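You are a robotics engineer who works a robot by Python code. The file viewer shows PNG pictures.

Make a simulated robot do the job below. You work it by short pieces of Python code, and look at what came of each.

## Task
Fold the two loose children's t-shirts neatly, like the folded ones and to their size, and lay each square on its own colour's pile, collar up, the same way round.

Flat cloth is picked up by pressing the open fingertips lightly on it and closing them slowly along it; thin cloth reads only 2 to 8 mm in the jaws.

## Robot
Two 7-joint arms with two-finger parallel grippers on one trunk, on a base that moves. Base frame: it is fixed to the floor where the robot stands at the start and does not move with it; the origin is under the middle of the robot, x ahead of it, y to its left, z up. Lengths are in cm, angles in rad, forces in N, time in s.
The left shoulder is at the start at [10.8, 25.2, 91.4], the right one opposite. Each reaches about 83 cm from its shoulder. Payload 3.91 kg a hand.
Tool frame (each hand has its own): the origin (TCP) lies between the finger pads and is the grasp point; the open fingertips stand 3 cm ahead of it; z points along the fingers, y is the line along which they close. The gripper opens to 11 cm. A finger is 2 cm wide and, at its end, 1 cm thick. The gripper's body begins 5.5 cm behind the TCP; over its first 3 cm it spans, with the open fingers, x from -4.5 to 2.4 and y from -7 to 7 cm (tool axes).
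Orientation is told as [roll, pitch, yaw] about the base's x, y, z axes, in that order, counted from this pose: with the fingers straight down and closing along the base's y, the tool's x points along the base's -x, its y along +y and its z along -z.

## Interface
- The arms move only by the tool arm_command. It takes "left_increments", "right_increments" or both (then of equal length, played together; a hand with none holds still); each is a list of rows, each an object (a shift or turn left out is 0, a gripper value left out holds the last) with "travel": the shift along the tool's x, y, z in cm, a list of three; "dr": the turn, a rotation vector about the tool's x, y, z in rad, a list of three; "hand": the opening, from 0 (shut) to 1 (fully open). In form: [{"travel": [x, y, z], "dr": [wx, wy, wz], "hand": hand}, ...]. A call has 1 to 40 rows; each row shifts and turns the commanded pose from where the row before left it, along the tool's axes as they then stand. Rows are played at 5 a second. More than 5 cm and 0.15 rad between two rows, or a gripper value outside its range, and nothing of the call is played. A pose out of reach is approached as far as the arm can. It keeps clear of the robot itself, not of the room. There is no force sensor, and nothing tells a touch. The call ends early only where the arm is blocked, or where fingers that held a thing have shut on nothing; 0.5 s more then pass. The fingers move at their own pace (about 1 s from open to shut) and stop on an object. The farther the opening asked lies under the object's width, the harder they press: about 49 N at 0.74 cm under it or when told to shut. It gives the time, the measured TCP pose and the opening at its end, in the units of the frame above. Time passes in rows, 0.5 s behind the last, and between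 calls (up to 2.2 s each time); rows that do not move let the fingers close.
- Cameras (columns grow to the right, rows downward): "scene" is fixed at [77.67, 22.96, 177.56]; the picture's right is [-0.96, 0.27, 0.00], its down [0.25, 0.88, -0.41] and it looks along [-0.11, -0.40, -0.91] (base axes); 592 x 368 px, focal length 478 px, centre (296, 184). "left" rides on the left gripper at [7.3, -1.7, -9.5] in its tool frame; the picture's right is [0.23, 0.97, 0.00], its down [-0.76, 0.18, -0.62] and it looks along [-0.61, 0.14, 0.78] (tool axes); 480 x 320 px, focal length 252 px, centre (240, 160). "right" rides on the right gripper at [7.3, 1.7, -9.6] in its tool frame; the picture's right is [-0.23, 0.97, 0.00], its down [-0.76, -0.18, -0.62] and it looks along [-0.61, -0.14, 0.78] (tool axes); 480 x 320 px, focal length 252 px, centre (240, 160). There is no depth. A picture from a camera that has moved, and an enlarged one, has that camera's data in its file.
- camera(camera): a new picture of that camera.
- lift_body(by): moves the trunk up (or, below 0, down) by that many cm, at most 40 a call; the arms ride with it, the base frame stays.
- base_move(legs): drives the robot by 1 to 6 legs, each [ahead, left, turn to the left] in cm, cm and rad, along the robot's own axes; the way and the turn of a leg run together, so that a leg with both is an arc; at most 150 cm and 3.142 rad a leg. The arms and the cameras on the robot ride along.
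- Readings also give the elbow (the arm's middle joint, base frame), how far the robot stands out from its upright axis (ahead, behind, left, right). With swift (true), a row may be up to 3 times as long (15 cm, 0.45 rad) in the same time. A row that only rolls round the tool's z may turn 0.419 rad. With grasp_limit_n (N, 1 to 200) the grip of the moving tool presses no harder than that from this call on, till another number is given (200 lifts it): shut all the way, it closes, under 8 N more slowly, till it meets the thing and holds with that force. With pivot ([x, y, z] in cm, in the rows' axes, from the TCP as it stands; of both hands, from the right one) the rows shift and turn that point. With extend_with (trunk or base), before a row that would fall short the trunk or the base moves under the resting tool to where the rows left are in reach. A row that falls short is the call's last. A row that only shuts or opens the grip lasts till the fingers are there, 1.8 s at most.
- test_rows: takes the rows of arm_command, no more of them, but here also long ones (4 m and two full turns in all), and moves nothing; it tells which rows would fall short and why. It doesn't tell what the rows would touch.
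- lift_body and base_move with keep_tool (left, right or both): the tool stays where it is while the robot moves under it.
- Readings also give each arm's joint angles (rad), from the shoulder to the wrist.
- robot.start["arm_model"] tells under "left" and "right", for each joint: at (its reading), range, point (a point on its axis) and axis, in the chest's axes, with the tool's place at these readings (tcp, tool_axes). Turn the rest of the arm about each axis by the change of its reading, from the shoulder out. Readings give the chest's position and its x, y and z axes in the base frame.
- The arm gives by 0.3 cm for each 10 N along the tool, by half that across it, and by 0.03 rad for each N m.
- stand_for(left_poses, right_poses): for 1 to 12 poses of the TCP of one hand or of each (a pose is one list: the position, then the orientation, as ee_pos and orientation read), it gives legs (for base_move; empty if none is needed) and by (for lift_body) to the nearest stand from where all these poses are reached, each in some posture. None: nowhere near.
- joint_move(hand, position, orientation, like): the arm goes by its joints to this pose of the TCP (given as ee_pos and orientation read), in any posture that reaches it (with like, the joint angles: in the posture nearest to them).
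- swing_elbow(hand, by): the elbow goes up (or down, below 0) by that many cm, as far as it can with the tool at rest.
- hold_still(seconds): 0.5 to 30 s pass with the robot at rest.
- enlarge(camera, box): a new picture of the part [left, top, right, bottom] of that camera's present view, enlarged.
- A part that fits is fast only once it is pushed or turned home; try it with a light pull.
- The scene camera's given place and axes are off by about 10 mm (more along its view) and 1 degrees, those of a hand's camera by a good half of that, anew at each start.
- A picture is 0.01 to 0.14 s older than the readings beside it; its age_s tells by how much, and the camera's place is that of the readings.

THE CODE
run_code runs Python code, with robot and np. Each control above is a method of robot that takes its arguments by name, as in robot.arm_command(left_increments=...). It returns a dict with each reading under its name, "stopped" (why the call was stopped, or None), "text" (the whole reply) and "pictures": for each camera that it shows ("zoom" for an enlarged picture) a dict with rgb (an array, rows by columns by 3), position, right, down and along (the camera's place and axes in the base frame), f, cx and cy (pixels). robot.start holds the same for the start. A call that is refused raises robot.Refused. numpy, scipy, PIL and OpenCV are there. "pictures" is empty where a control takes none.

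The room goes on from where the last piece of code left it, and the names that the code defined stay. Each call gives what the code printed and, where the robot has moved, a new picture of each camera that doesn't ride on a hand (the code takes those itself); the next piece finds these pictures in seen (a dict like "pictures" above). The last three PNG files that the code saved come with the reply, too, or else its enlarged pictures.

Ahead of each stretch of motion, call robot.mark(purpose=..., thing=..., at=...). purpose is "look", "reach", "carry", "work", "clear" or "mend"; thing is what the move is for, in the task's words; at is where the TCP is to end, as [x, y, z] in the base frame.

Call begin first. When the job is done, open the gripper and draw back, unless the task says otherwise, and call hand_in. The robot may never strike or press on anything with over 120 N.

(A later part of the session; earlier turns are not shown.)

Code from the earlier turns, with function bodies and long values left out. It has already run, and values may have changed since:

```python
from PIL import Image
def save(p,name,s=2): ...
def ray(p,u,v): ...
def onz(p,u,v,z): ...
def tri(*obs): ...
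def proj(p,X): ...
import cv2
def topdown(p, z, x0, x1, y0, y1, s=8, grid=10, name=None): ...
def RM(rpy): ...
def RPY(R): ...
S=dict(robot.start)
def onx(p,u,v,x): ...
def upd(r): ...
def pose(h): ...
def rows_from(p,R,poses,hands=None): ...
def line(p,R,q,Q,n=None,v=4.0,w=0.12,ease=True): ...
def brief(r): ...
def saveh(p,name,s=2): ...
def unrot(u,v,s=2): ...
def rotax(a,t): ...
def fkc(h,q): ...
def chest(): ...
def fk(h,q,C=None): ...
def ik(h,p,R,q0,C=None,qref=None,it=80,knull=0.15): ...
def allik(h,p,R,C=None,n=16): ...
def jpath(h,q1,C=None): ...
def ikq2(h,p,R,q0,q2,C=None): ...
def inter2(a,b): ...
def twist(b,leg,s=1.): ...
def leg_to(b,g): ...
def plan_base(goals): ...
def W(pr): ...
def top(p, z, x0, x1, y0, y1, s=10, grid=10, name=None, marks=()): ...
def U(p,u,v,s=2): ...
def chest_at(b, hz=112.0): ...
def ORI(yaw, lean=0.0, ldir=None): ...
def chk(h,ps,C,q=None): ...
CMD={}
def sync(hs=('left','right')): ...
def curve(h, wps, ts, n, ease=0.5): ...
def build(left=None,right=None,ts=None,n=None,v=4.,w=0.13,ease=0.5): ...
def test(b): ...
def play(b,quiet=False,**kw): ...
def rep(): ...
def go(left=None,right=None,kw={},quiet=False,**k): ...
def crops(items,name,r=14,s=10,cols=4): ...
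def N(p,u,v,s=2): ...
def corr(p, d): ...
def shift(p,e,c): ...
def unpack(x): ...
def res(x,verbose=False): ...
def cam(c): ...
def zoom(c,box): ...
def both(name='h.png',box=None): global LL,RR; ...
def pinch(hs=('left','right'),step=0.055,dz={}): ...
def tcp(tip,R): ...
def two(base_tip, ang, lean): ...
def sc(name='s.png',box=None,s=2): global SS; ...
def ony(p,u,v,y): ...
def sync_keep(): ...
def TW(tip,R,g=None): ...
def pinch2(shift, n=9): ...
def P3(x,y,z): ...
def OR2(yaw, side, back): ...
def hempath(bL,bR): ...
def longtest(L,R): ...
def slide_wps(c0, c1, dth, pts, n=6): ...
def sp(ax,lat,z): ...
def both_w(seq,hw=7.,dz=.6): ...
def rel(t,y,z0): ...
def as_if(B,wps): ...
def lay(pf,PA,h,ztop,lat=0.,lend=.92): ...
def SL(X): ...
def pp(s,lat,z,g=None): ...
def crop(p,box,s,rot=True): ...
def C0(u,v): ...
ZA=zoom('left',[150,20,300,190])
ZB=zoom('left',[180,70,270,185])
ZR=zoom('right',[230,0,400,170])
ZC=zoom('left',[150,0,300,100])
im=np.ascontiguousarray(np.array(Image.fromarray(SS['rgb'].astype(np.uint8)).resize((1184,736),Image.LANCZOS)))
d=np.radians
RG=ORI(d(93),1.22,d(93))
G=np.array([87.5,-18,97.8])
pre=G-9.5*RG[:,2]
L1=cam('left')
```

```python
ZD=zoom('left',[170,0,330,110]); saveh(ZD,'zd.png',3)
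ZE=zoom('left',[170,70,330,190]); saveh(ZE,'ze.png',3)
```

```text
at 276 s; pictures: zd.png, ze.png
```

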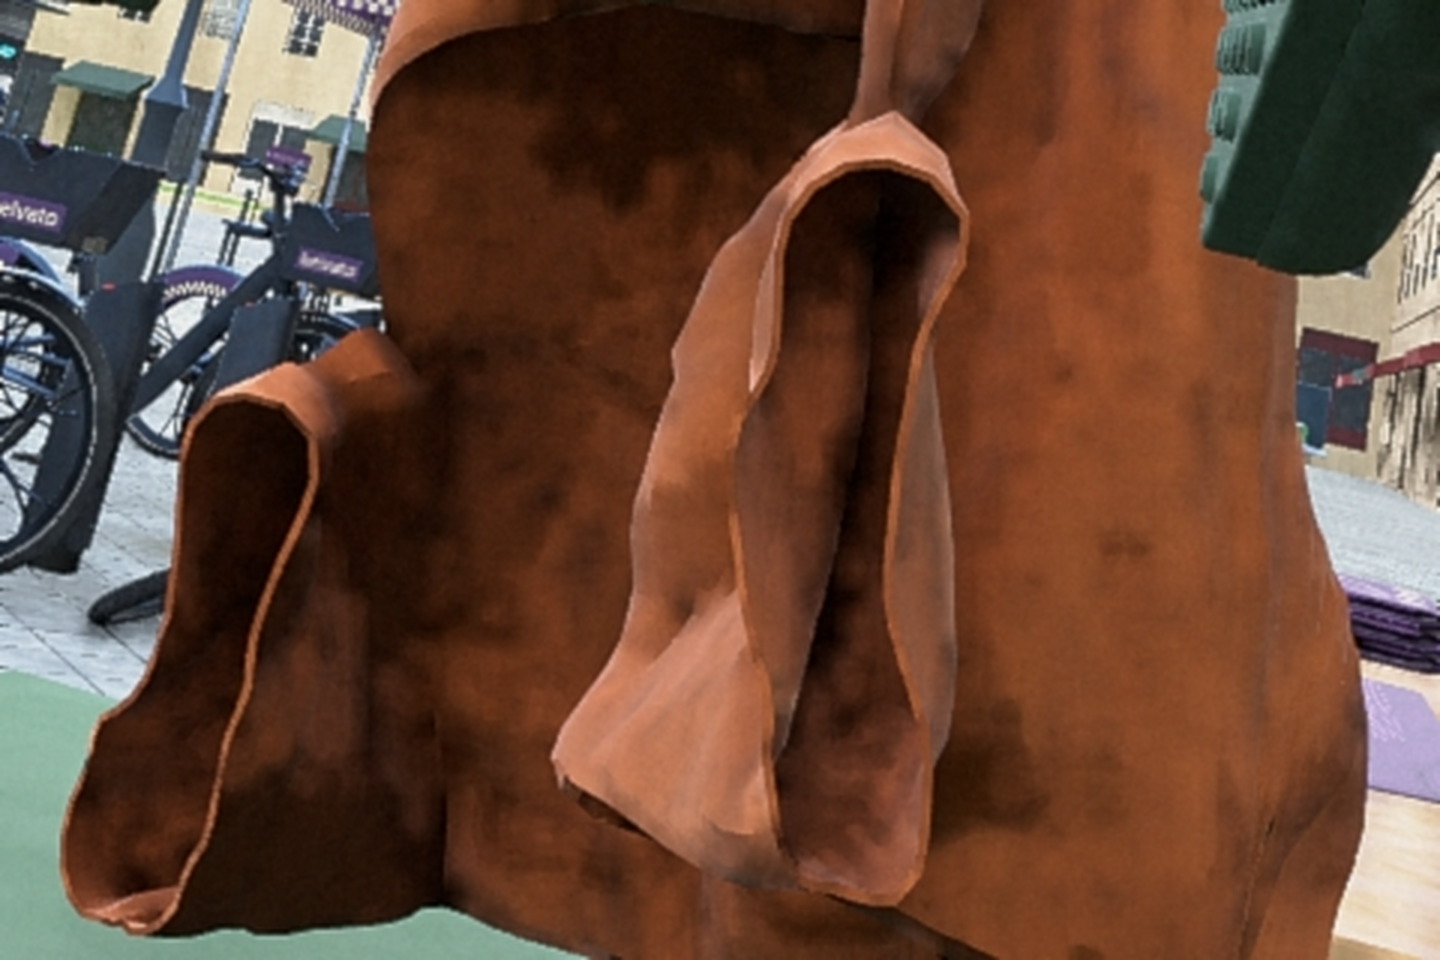

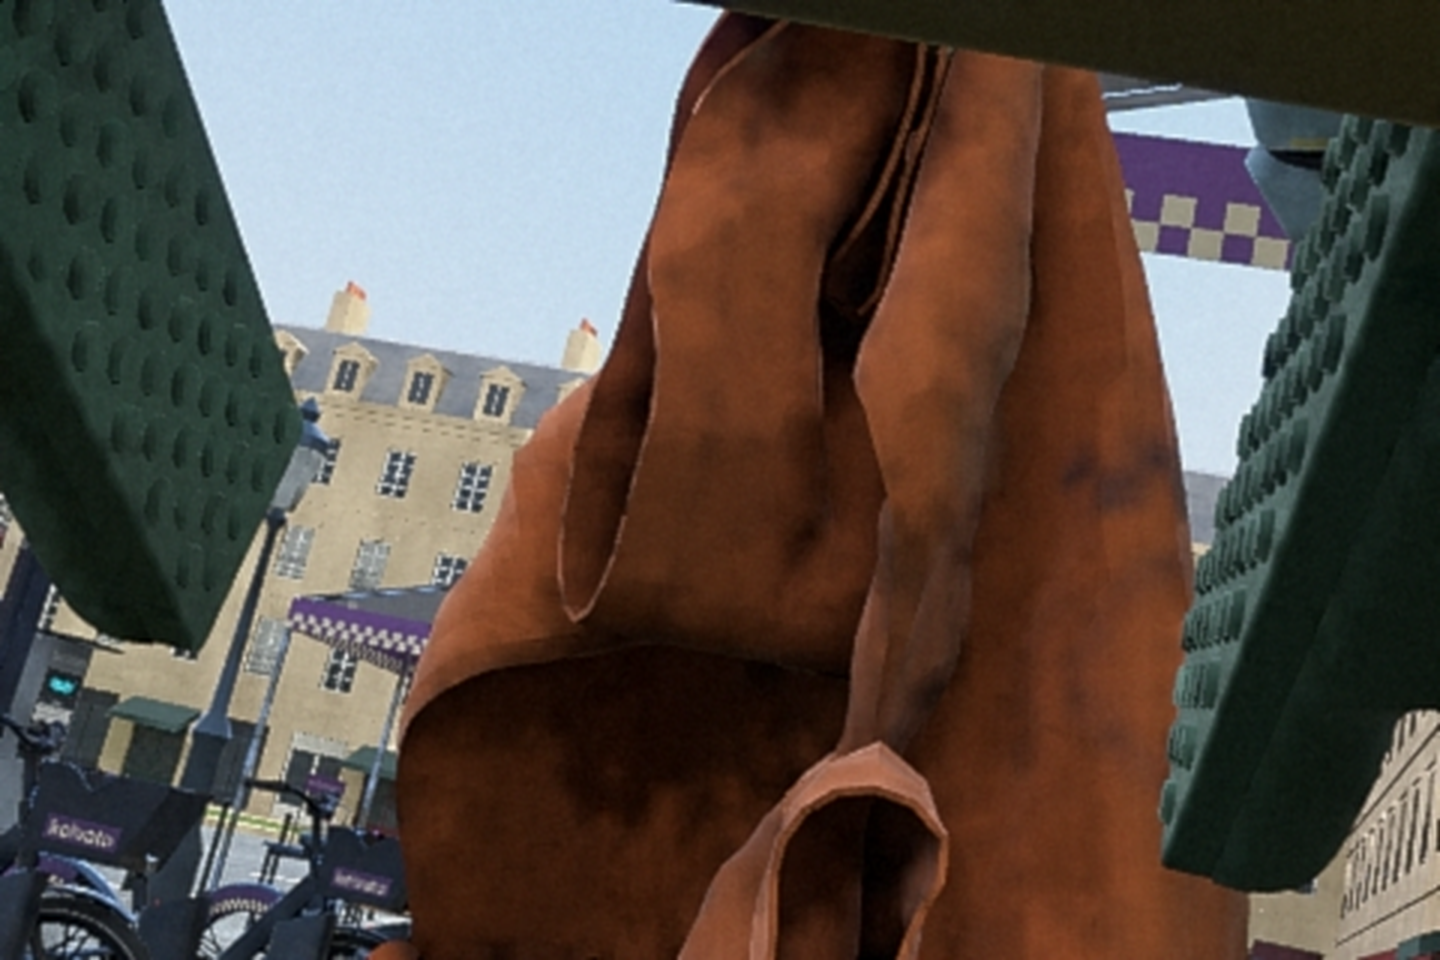

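```python
for nm,a,b in [('Btop',(872,418),(872,165)),('Bright',(973,463),(966,217)),('BL1',(785,605),(765,378)),('BL2',(762,640),(745,418)),('BR2',(903,795),(888,590)),('BR3',(943,905),(925,730)),('BL3',(802,915),(772,740)),('Atop',(320,422),(240,398)),('Abot',(305,800),(140,932)),('sh',(630,728),(553,760))]:
    print(nm,tri(U(ZC,*a,3),U(ZD,*b,3)))
print('cA',tri(U(ZB,605,838,3),U(ZE,577,620,3)));print('c2',tri(U(ZB,850,505,3),U(ZE,860,316,3)))
for y in(-21,-19,-17,-15): print(y,ony(*U(ZD,860,895,3),y),ony(*U(ZD,850,760,3),y))
```

```text
Btop (array([ 87.01,  -8.08, 101.24]), [0.11, 0.11])
Bright (array([ 88.52,  -7.69, 100.83]), [0.03, 0.03])
BL1 (array([86.2 , -8.32, 98.11]), [0.05, 0.05])
BL2 (array([86.01, -8.45, 97.55]), [0.1, 0.1])
BR2 (array([88.44, -8.4 , 95.87]), [0.03, 0.03])
BR3 (array([89.28, -8.23, 94.31]), [0.01, 0.01])
BL3 (array([87.33, -8.86, 93.84]), [0.04, 0.04])
Atop (array([76.59, -2.39, 95.66]), [0.13, 0.13])
Abot (array([76.91, -0.66, 87.28]), [0.04, 0.04])
sh (array([83.21, -1.81, 91.52]), [0.03, 0.03])
cA (array([ 81.3 ,  -5.61, 103.26]), [0.04, 0.04])
c2 (array([ 84.66,  -3.39, 110.29]), [0.17, 0.17])
-21 [ 89.6 -21.   95.1] [ 89.3 -21.   96. ]
-19 [ 89.4 -19.   94.6] [ 89.1 -19.   95.6]
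-17 [ 89.3 -17.   94.2] [ 89.  -17.   95.3]
-15 [ 89.2 -15.   93.7] [ 88.9 -15.   94.9]
at 276 s; pictures: none, as the robot has not moved
```

```python
RG=ORI(d(102),1.33,d(102));G=np.array([87.7,-6.1,93.5])
robot.mark(purpose='reach',thing='orange t-shirt sleeve',at=[float(a) for a in tcp(G,RG)])
go([TW(G-7*RG[:,2],RG,.55),TW(G,RG,.5)],v=3.5)
L2=zoom('left',[120,30,380,200]);saveh(L2,'l.png',3)
```

```text
8 rows: every row is in reach
left [88.26 -8.83 94.28] off [-0.05  0.12  0.06] rot [-0.     0.002 -0.003] w 5.66 q [ 1.52  0.89 -1.26  1.96  2.07 -0.38 -0.9 ]
right [ 85.45  -1.53 124.58] off [-0.04  0.12 -0.05] rot [-0.004 -0.001 -0.002] w 0.36 q [ 2.41  0.25 -1.1   1.25  1.81 -1.68 -0.1 ]
t 277.8 chest [133.53, -4.29, 112.11]
at 278 s; pictures: scene, l.png
```

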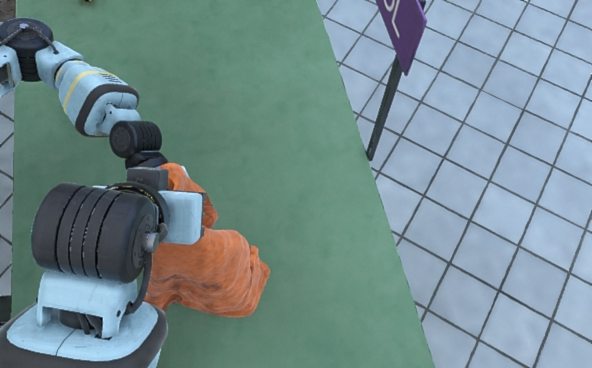

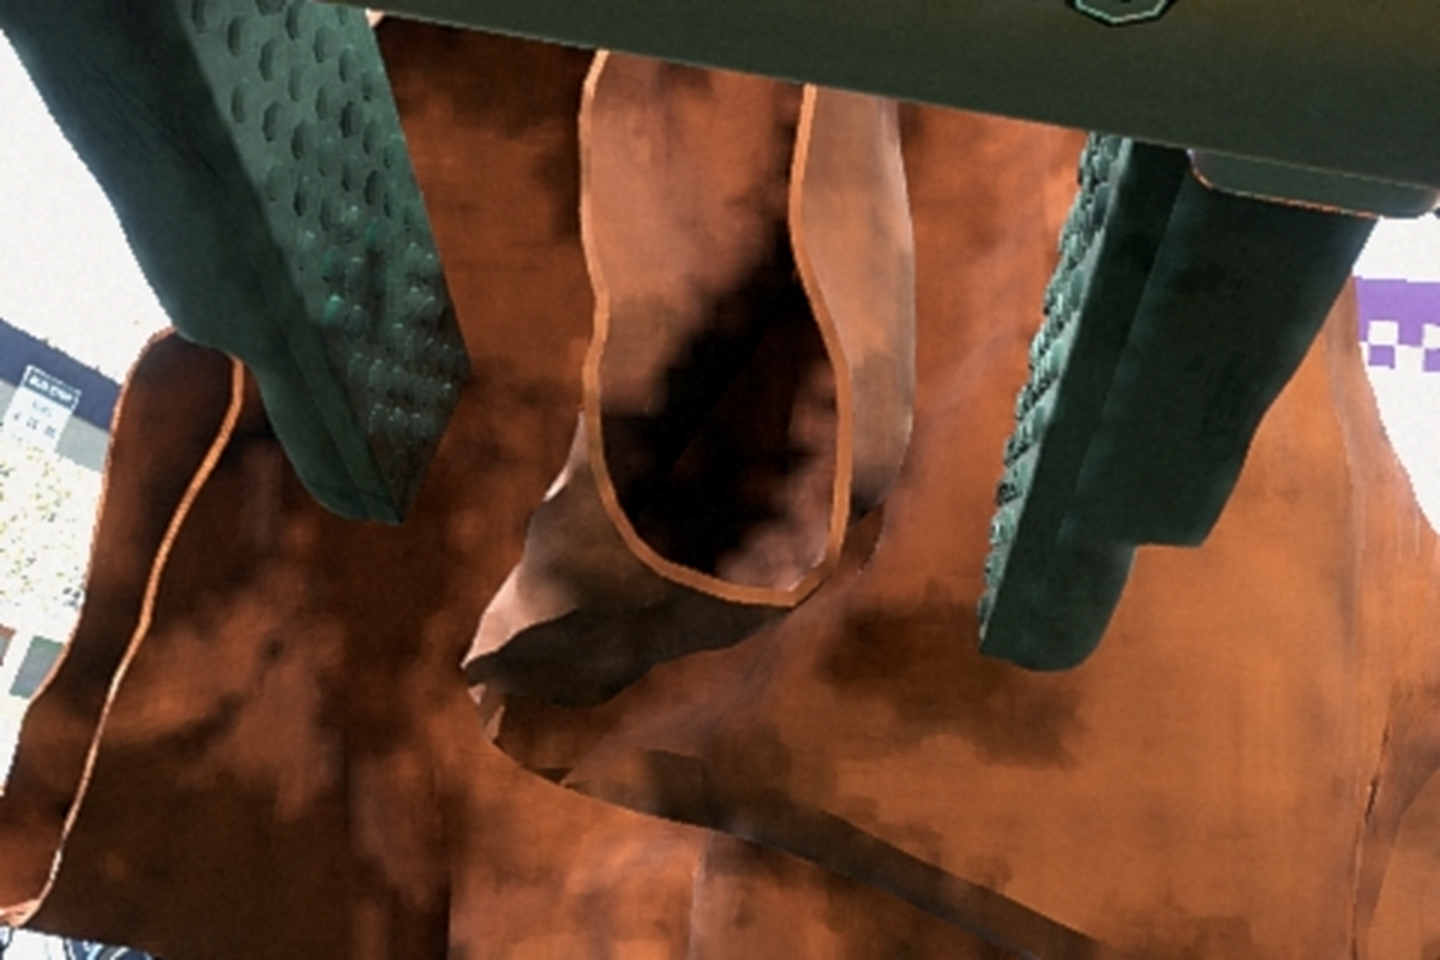

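```python
p,R=pose('left')
for a,b in[((790,603),(897,903)),((845,355),(925,730)),((603,300),(772,740))]:
    X,e=tri(U(L2,*a,3),U(ZD,*b,3));print(X,e,(R.T@(X-p)).round(2))
```

```text
[89.32 -8.23 92.29] [0.03, 0.03] [ 1.84 -1.16  0.83]
[89.33 -8.33 94.36] [0.07, 0.07] [-0.14 -1.15  0.24]
[87.57 -9.58 94.06] [0.16, 0.16] [ 0.36  0.83 -0.52]
at 278 s; pictures: none, as the robot has not moved
```

```python
robot.mark(purpose='reach',thing='orange t-shirt sleeve',at=[float(a) for a in CMD['left'][0]])
pinch2({'left':-0.4*CMD['left'][1][:,1]},n=5)
FW=S['robot x, y, heading'][2]
for z in(124,128,131):
  for l in(0,.3,.55):
    print(z,l,end=' ');longtest([TW(P3(86,-22,108),ORI(d(97),.8,d(97))),TW(P3(85,-28,z),ORI(d(90),l,FW))],None)
L3=zoom('left',[120,30,380,200]);saveh(L3,'l.png',2)
```

```text
left [88.73 -8.78 94.2 ] off [ 0.03  0.09 -0.02] rot [ 0.001  0.003 -0.003] w 0.25 q [ 1.52  0.89 -1.27  1.98  2.05 -0.37 -0.89]
right [ 85.46  -1.54 124.6 ] off [-0.03  0.11 -0.03] rot [-0.004 -0.001 -0.002] w 0.36 q [ 2.41  0.25 -1.1   1.25  1.81 -1.68 -0.1 ]
t 280.1 chest [133.53, -4.3, 112.11]
124 0 every row is in reach
124 0.3 every row is in reach
124 0.55 every row is in reach
128 0 left hand would fall short: row 2 (row 2: joint 1, 6 at its end (1 is at the shoulder); short by 0.4 cm and 0.017 rad; the last pose is in reach with the trunk moved by 5.0 cm; with extend_with the robot looks for a place from which the rows are in reach)
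128 0.3 every row is in reach
128 0.55 every row is in reach
131 0 left hand would fall short: row 2 (row 2: joint 1, 6 at its end (1 is at the shoulder); short by 2.5 cm and 0.087 rad; the last pose is in reach with the trunk moved by 5.0 cm; with extend_with the robot looks for a place from which the rows are in reach)
131 0.3 every row is in reach
131 0.55 every row is in reach
at 280 s; pictures: scene, l.png
```

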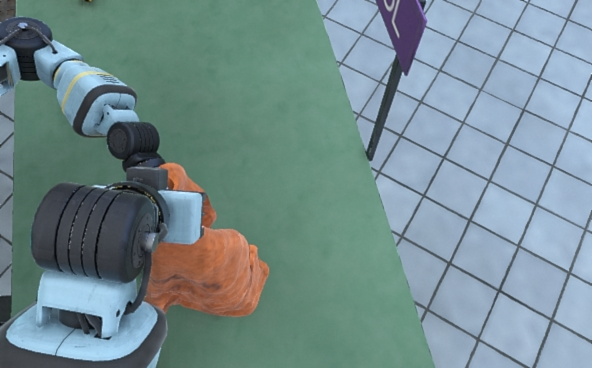

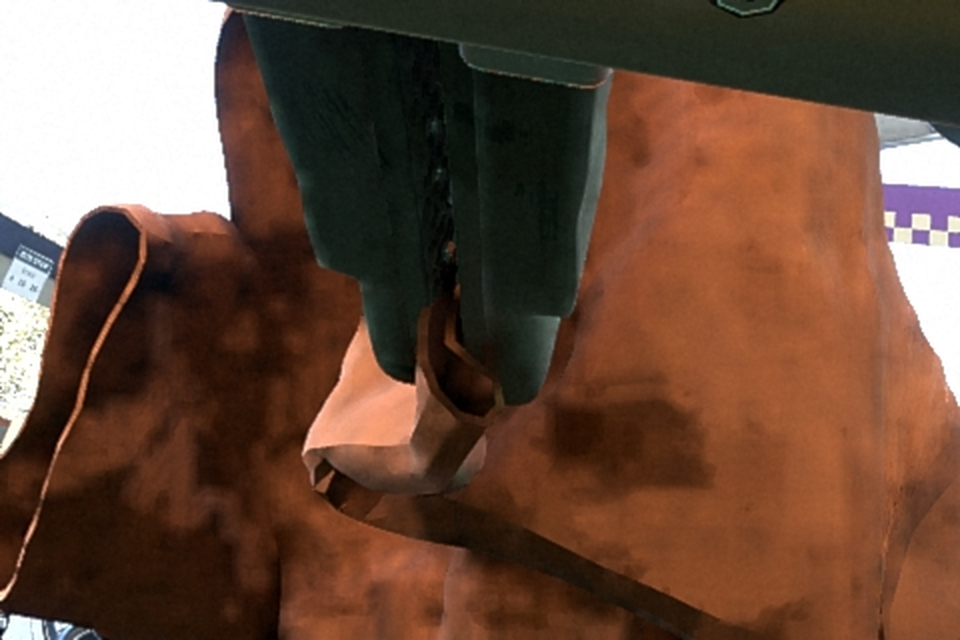

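```python
robot.mark(purpose='work',thing='orange t-shirt',at=[85,-28,133])
Lw=[TW(P3(87,-20,102),ORI(d(99),.95,d(99))),TW(P3(86,-27,117),ORI(d(94),.45,d(115))),TW(P3(85,-28,130),ORI(d(90),.3,FW))]
Rw=[TW(P3(85,-3,120.5),ORI(d(254),.55,d(254))),TW(P3(85,-3,117),ORI(d(260),.65,d(260))),TW(P3(85,-5,113),ORI(d(266),.8,d(266)))]
go(Lw,Rw,v=3.2,w=.11)
both('h.png');sc('s.png')
```

```text
20 rows: every row is in reach
left [ 85.9  -27.97 132.79] off [ 0.01  0.07 -0.08] rot [-0.    -0.001  0.   ] w 0.25 q [ 2.82  0.59 -1.48  1.22  1.82 -2.01 -0.82]
right [ 85.13  -2.71 115.09] off [-0.02  0.14 -0.  ] rot [-0.001 -0.002 -0.004] w 0.36 q [ 2.05  0.37 -0.99  1.5   1.82 -1.4  -0.37]
t 284.6 chest [133.49, -4.29, 112.03]
at 286 s; pictures: scene, h.png, s.png
```

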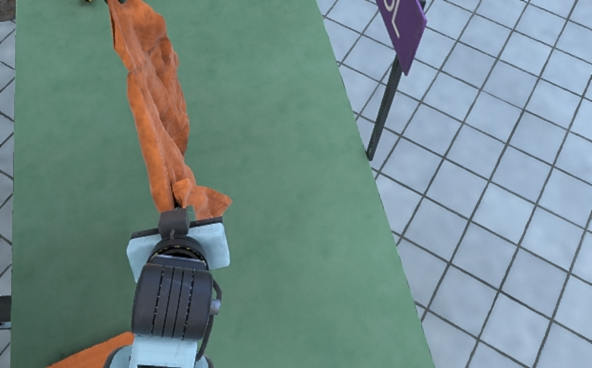

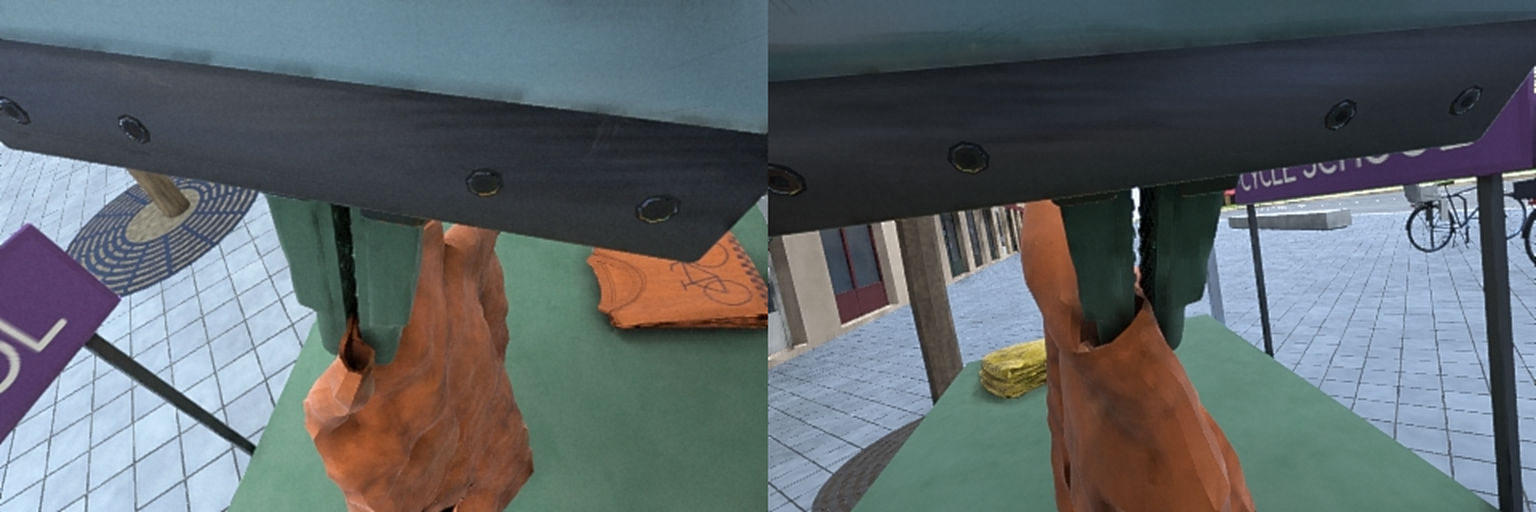

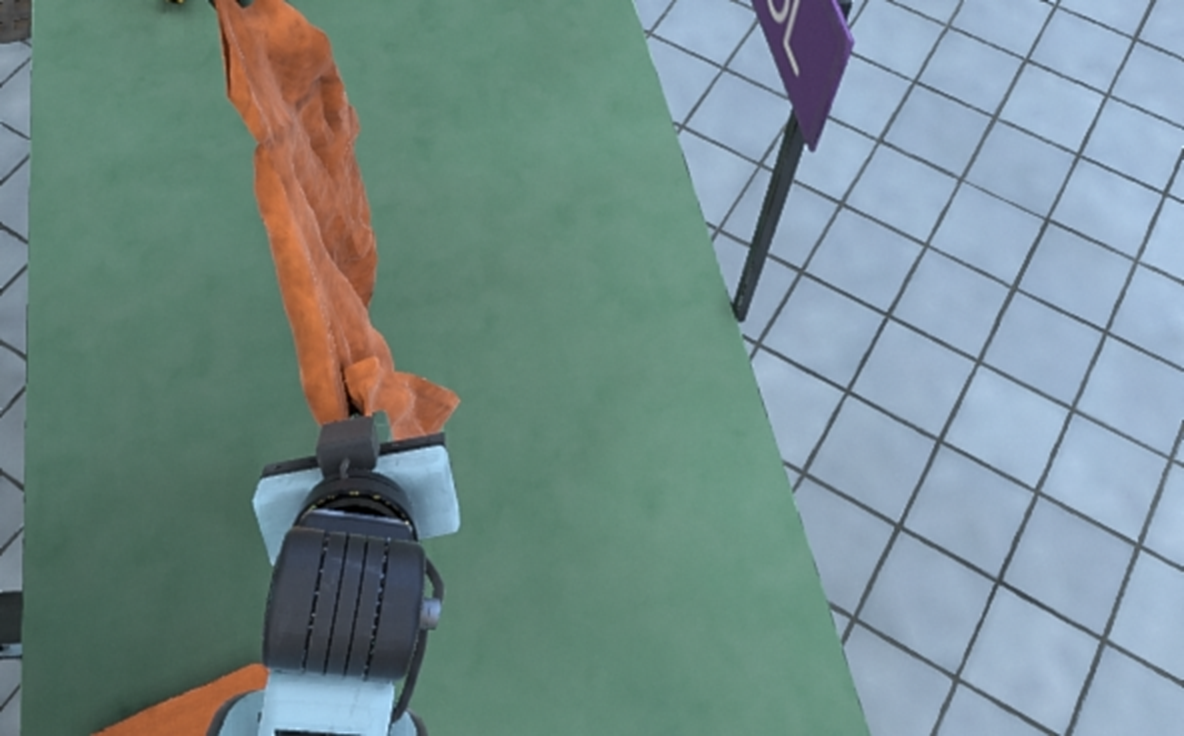

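```python
robot.mark(purpose='clear',thing='orange t-shirt hem',at=[85,3,105])
Rw=[TW(P3(85,-10,108),ORI(d(268),.85,d(268))),TW(P3(85,-15,104.5),ORI(d(268),.9,d(268)))]
go(None,Rw,v=3.2,w=.11)
Rr=ORI(d(268),.9,d(268));Rl=ORI(d(268),1.12,d(268))
go(None,[TW(P3(85,-15,104.5),Rr,.45),TW(P3(85,-8,106),ORI(d(268),1.,d(268)),.7),TW(P3(85,0,103),Rl,.8)],ts=[.35,.68,1],n=10)
upd(robot.hold_still(seconds=2.5))
both('h.png');sc('s.png')
```

```text
6 rows: every row is in reach
left [ 85.88 -27.98 132.79] off [-0.01  0.06 -0.08] rot [-0.    -0.001  0.002] w 0.25 q [ 2.82  0.59 -1.48  1.22  1.82 -2.01 -0.82]
right [ 85.05 -12.62 106.39] off [-0.03  0.03  0.03] rot [-0.004  0.    -0.002] w 0.36 q [ 1.89  0.21 -1.09  1.48  1.68 -1.15 -0.4 ]
t 288.5 chest [133.49, -4.29, 112.0]
10 rows: every row is in reach
left [ 85.88 -28.03 132.87] off [-0.01  0.01  0.  ] rot [ 0.002 -0.001  0.002] w 0.25 q [ 2.82  0.59 -1.48  1.22  1.82 -2.01 -0.82]
right [ 85.07   2.81 104.29] off [-0.02  0.11 -0.02] rot [-0.001  0.001  0.004] w 8.85 q [ 1.62  0.59 -0.86  1.68  1.91 -1.14 -0.71]
t 292.6 chest [133.49, -4.31, 112.06]
at 296 s; pictures: scene, h.png, s.png
```

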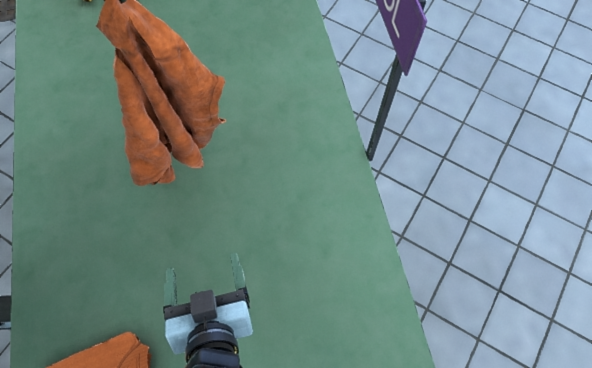

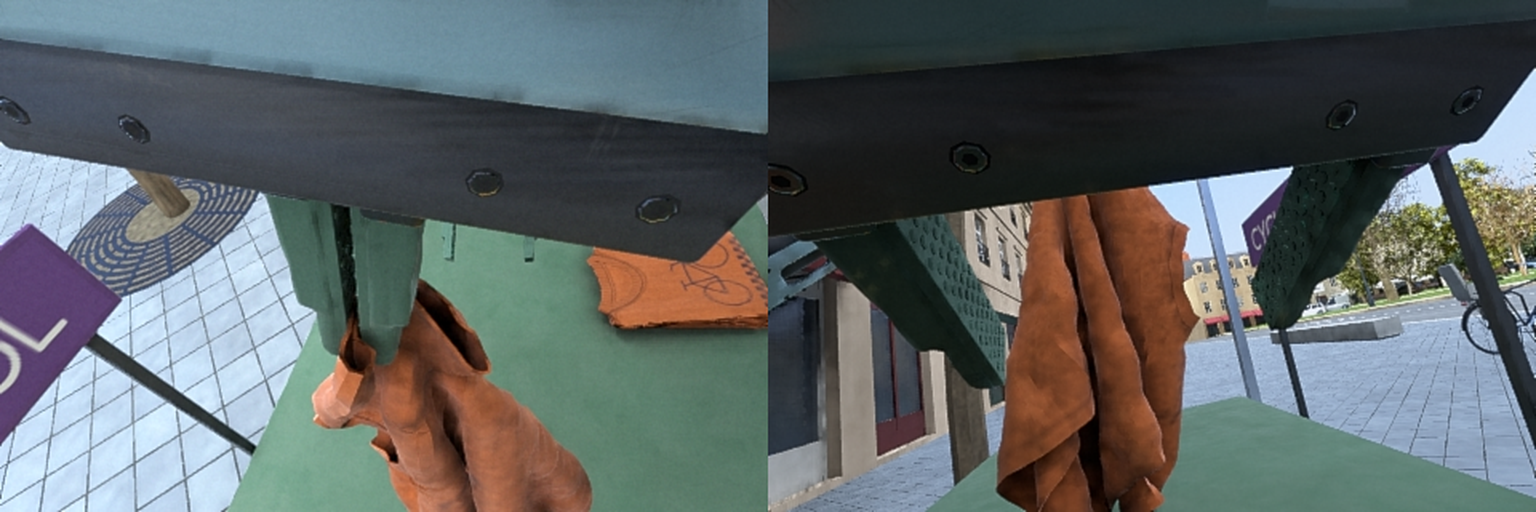

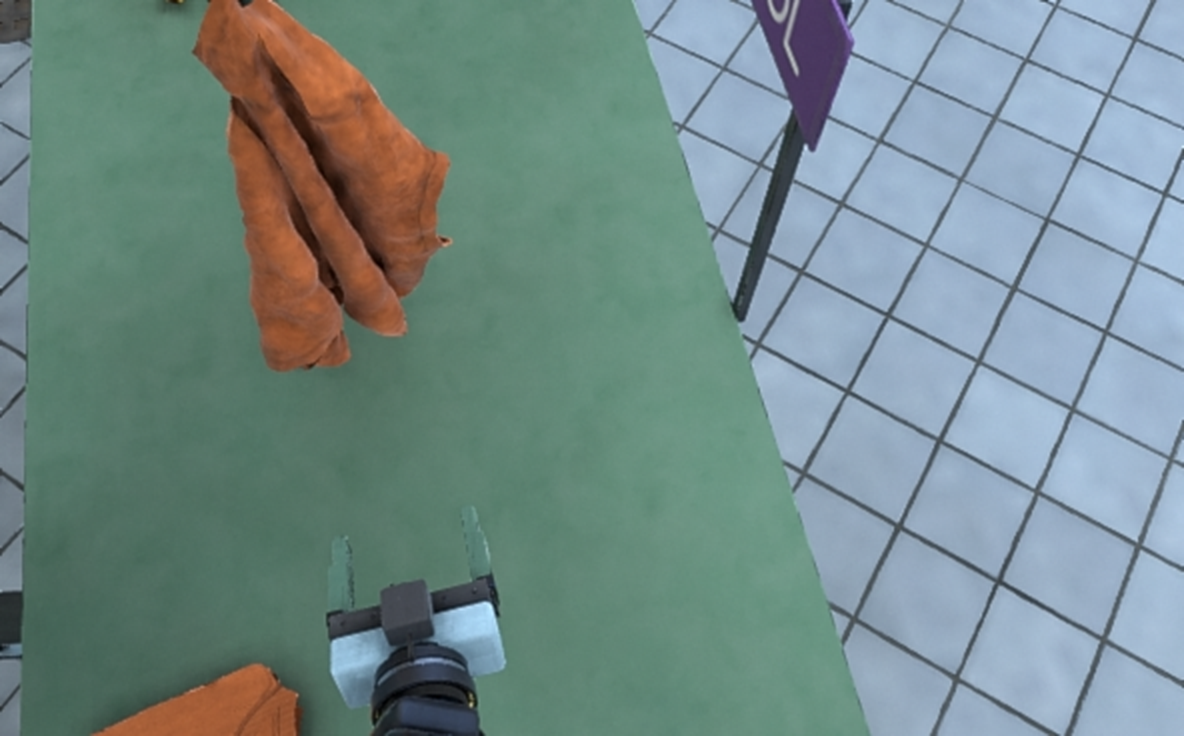

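```python
print(S['clock'],S['left_ee_pos'],S['right_ee_pos'],S['left_gripper_width'])
Z1=zoom('right',[190,0,370,130]);saveh(Z1,'z1.png',3)
sc('s.png',[70,60,250,200],2);S1=SS
```

```text
295.4 [85.89, -28.01, 132.87] [85.08, 2.8, 104.3] 0.25
at 296 s; pictures: z1.png, s.png
```

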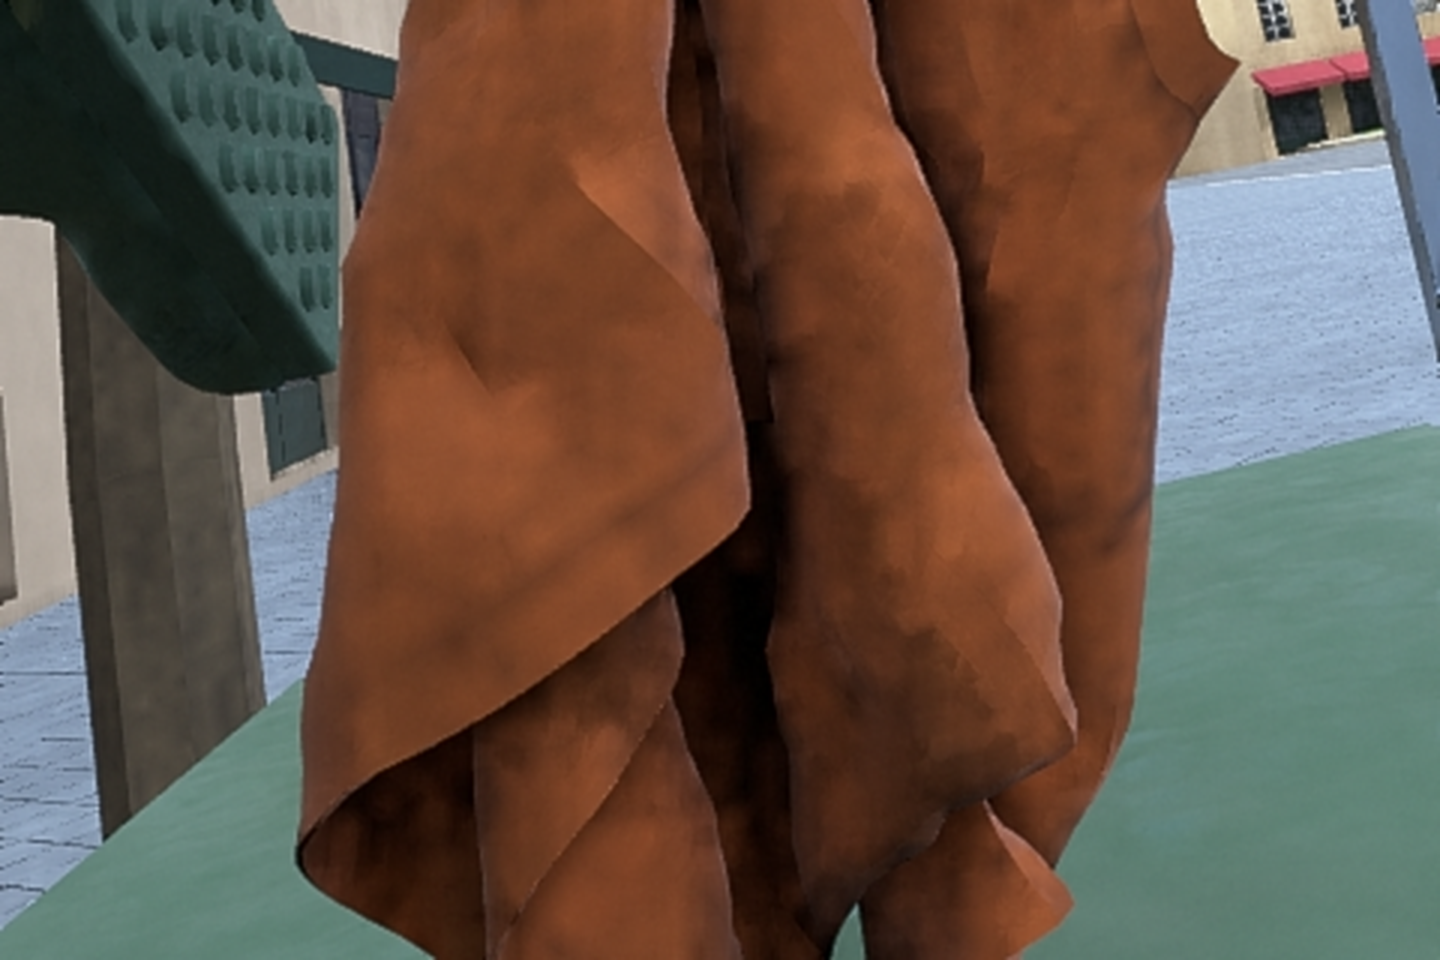

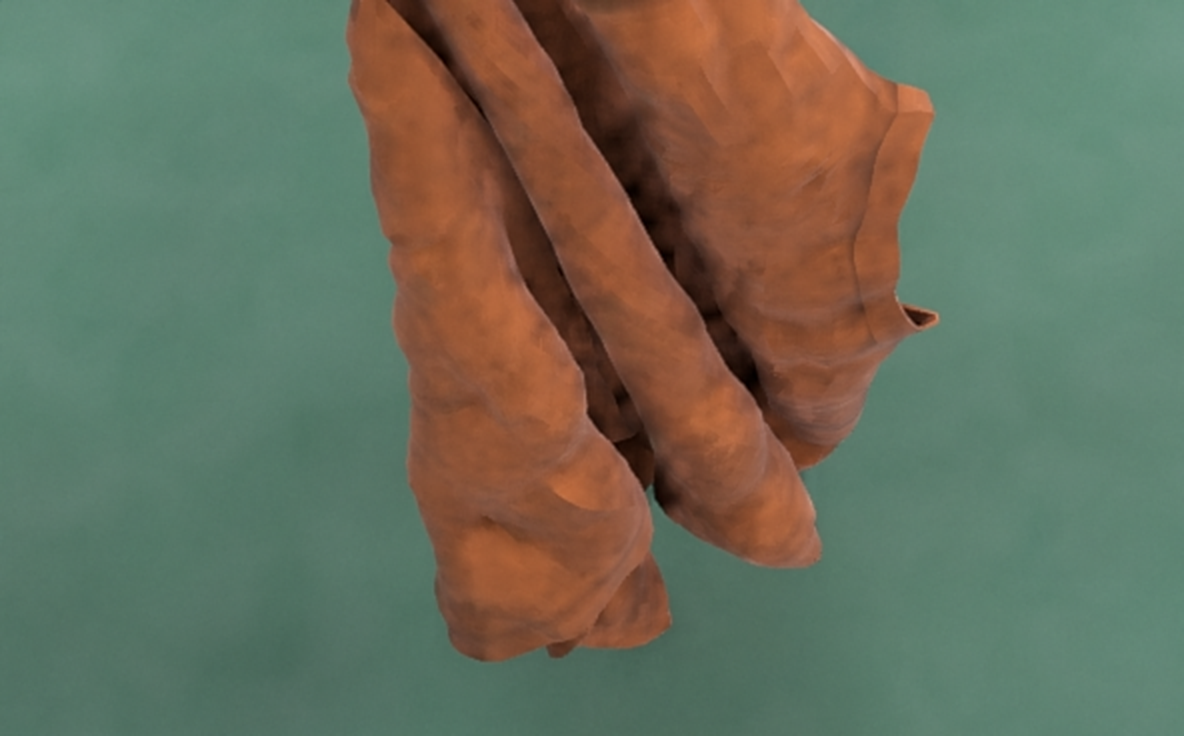

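```python
for nm,a,b in [('crease0',(578,180),(548,482)),('crease1',(720,320),(640,510)),('dent',(465,350),(485,522)),('corner',(745,520),(640,560)),('hemL',(300,850),(440,600)),('hemMid',(470,730),(500,658)),('pleat2',(1075,745),(818,555)),('collarlow',(1240,63),(938,318))]:
    print(nm,tri(U(Z1,*a,3),N(S1,*b,2)))
Z2=zoom('right',[250,0,350,70]);saveh(Z2,'z2.png',3)
sc('s.png',[110,130,210,196],2);S2=SS
ZL=zoom('left',[130,0,330,150]);saveh(ZL,'zl.png',2)
print(Z1['position'])
```

```text
crease0 (array([ 89.29, -21.08, 103.98]), [0.12, 0.12])
crease1 (array([ 87.07, -20.93, 101.07]), [0.21, 0.21])
dent (array([ 91.8 , -21.68, 101.43]), [0.01, 0.01])
corner (array([ 87.49, -20.91,  97.71]), [0.12, 0.12])
hemL (array([ 95.57, -23.53,  93.57]), [0.24, 0.24])
hemMid (array([ 92.68, -19.64,  95.68]), [0.54, 0.54])
pleat2 (array([ 82.06, -22.18,  92.51]), [0.14, 0.14])
collarlow (array([ 75.87, -23.72, 103.97]), [0.21, 0.21])
[ 86.75108272  14.07093189 102.36785162]
at 296 s; pictures: z2.png, s.png, zl.png
```

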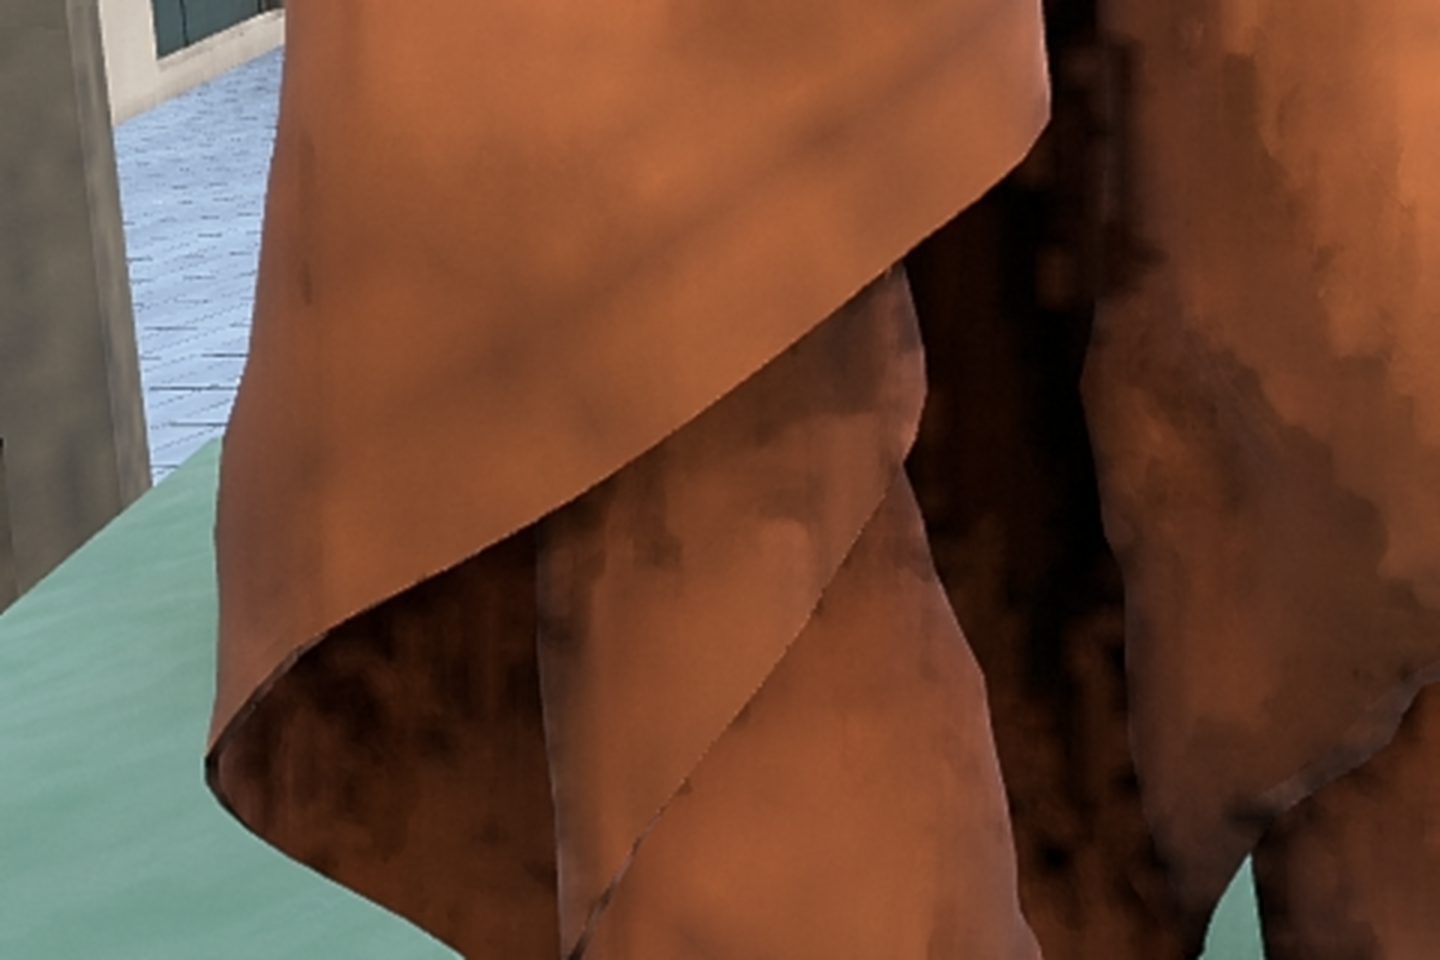

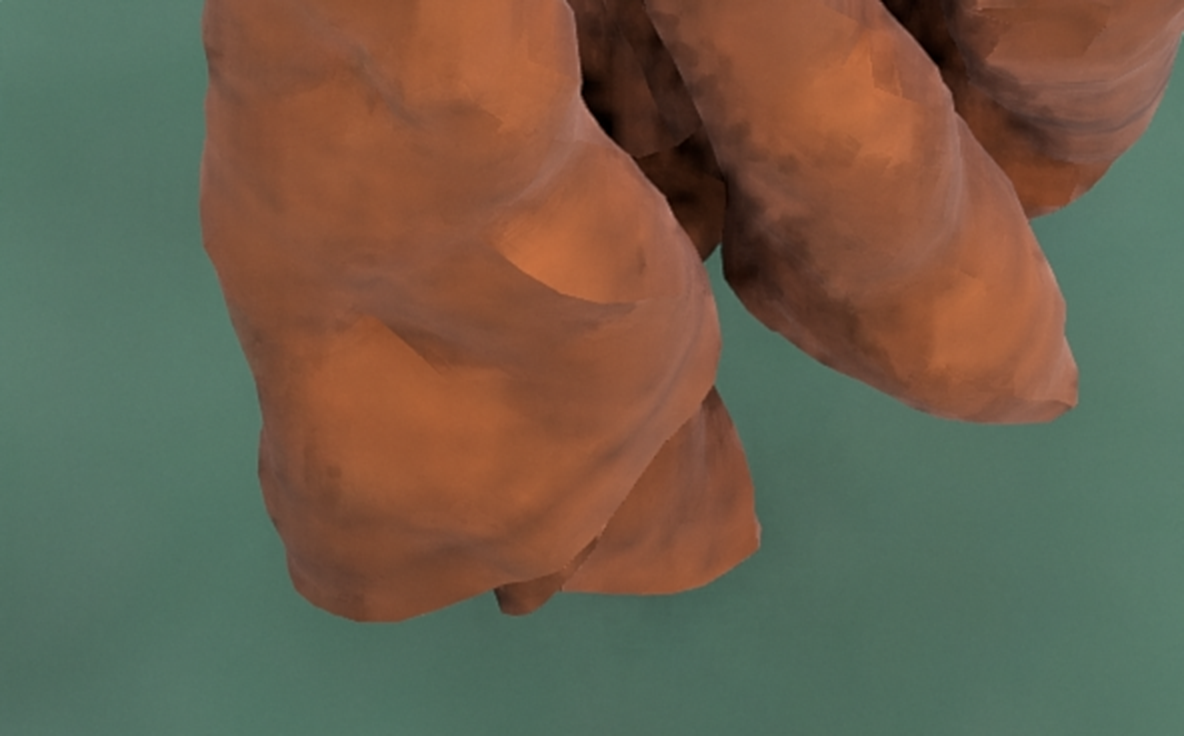

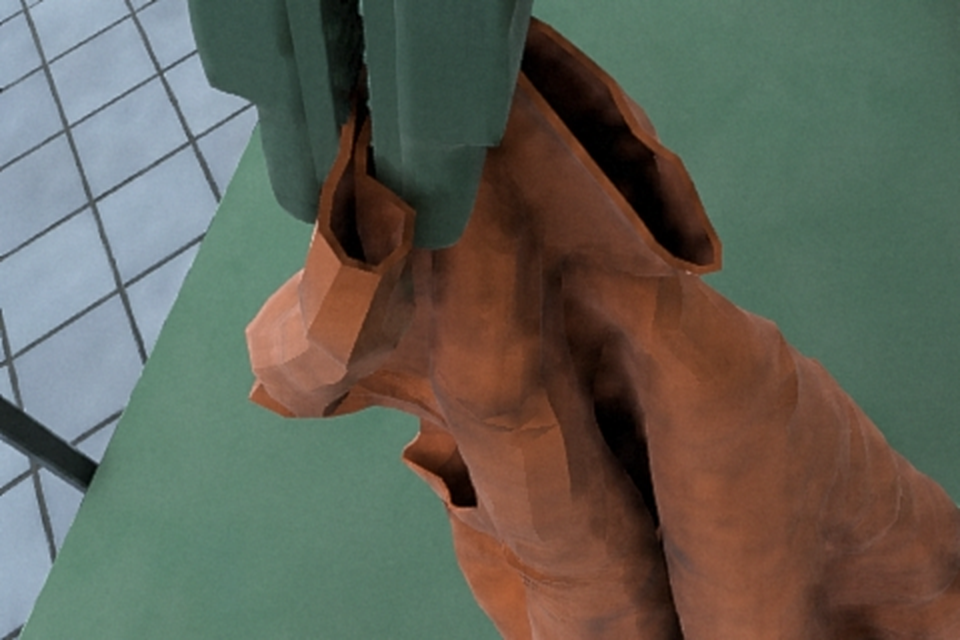

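```python
def bright(p,name,s=3,rot=True,gm=.5):
    a=(np.clip(p['rgb']/255.,0,1)**gm*255).astype(np.uint8);im=Image.fromarray(a)
    if rot: im=im.rotate(180)
    im.resize((im.width*s,im.height*s),Image.LANCZOS).save(name)
Z3=zoom('right',[220,40,330,130]);bright(Z3,'z3.png')
S3=zoom('scene',[120,105,210,165]);bright(S3,'s3.png',2,False)
Z4=zoom('right',[190,80,370,205]);bright(Z4,'z4.png',3,True,.65)
print(tri(U(Z1,760,420,3),N(S1,628,436,2)))
```

```text
(array([ 86.92, -25.12,  98.91]), [0.06, 0.06])
at 296 s; pictures: z3.png, s3.png, z4.png
```

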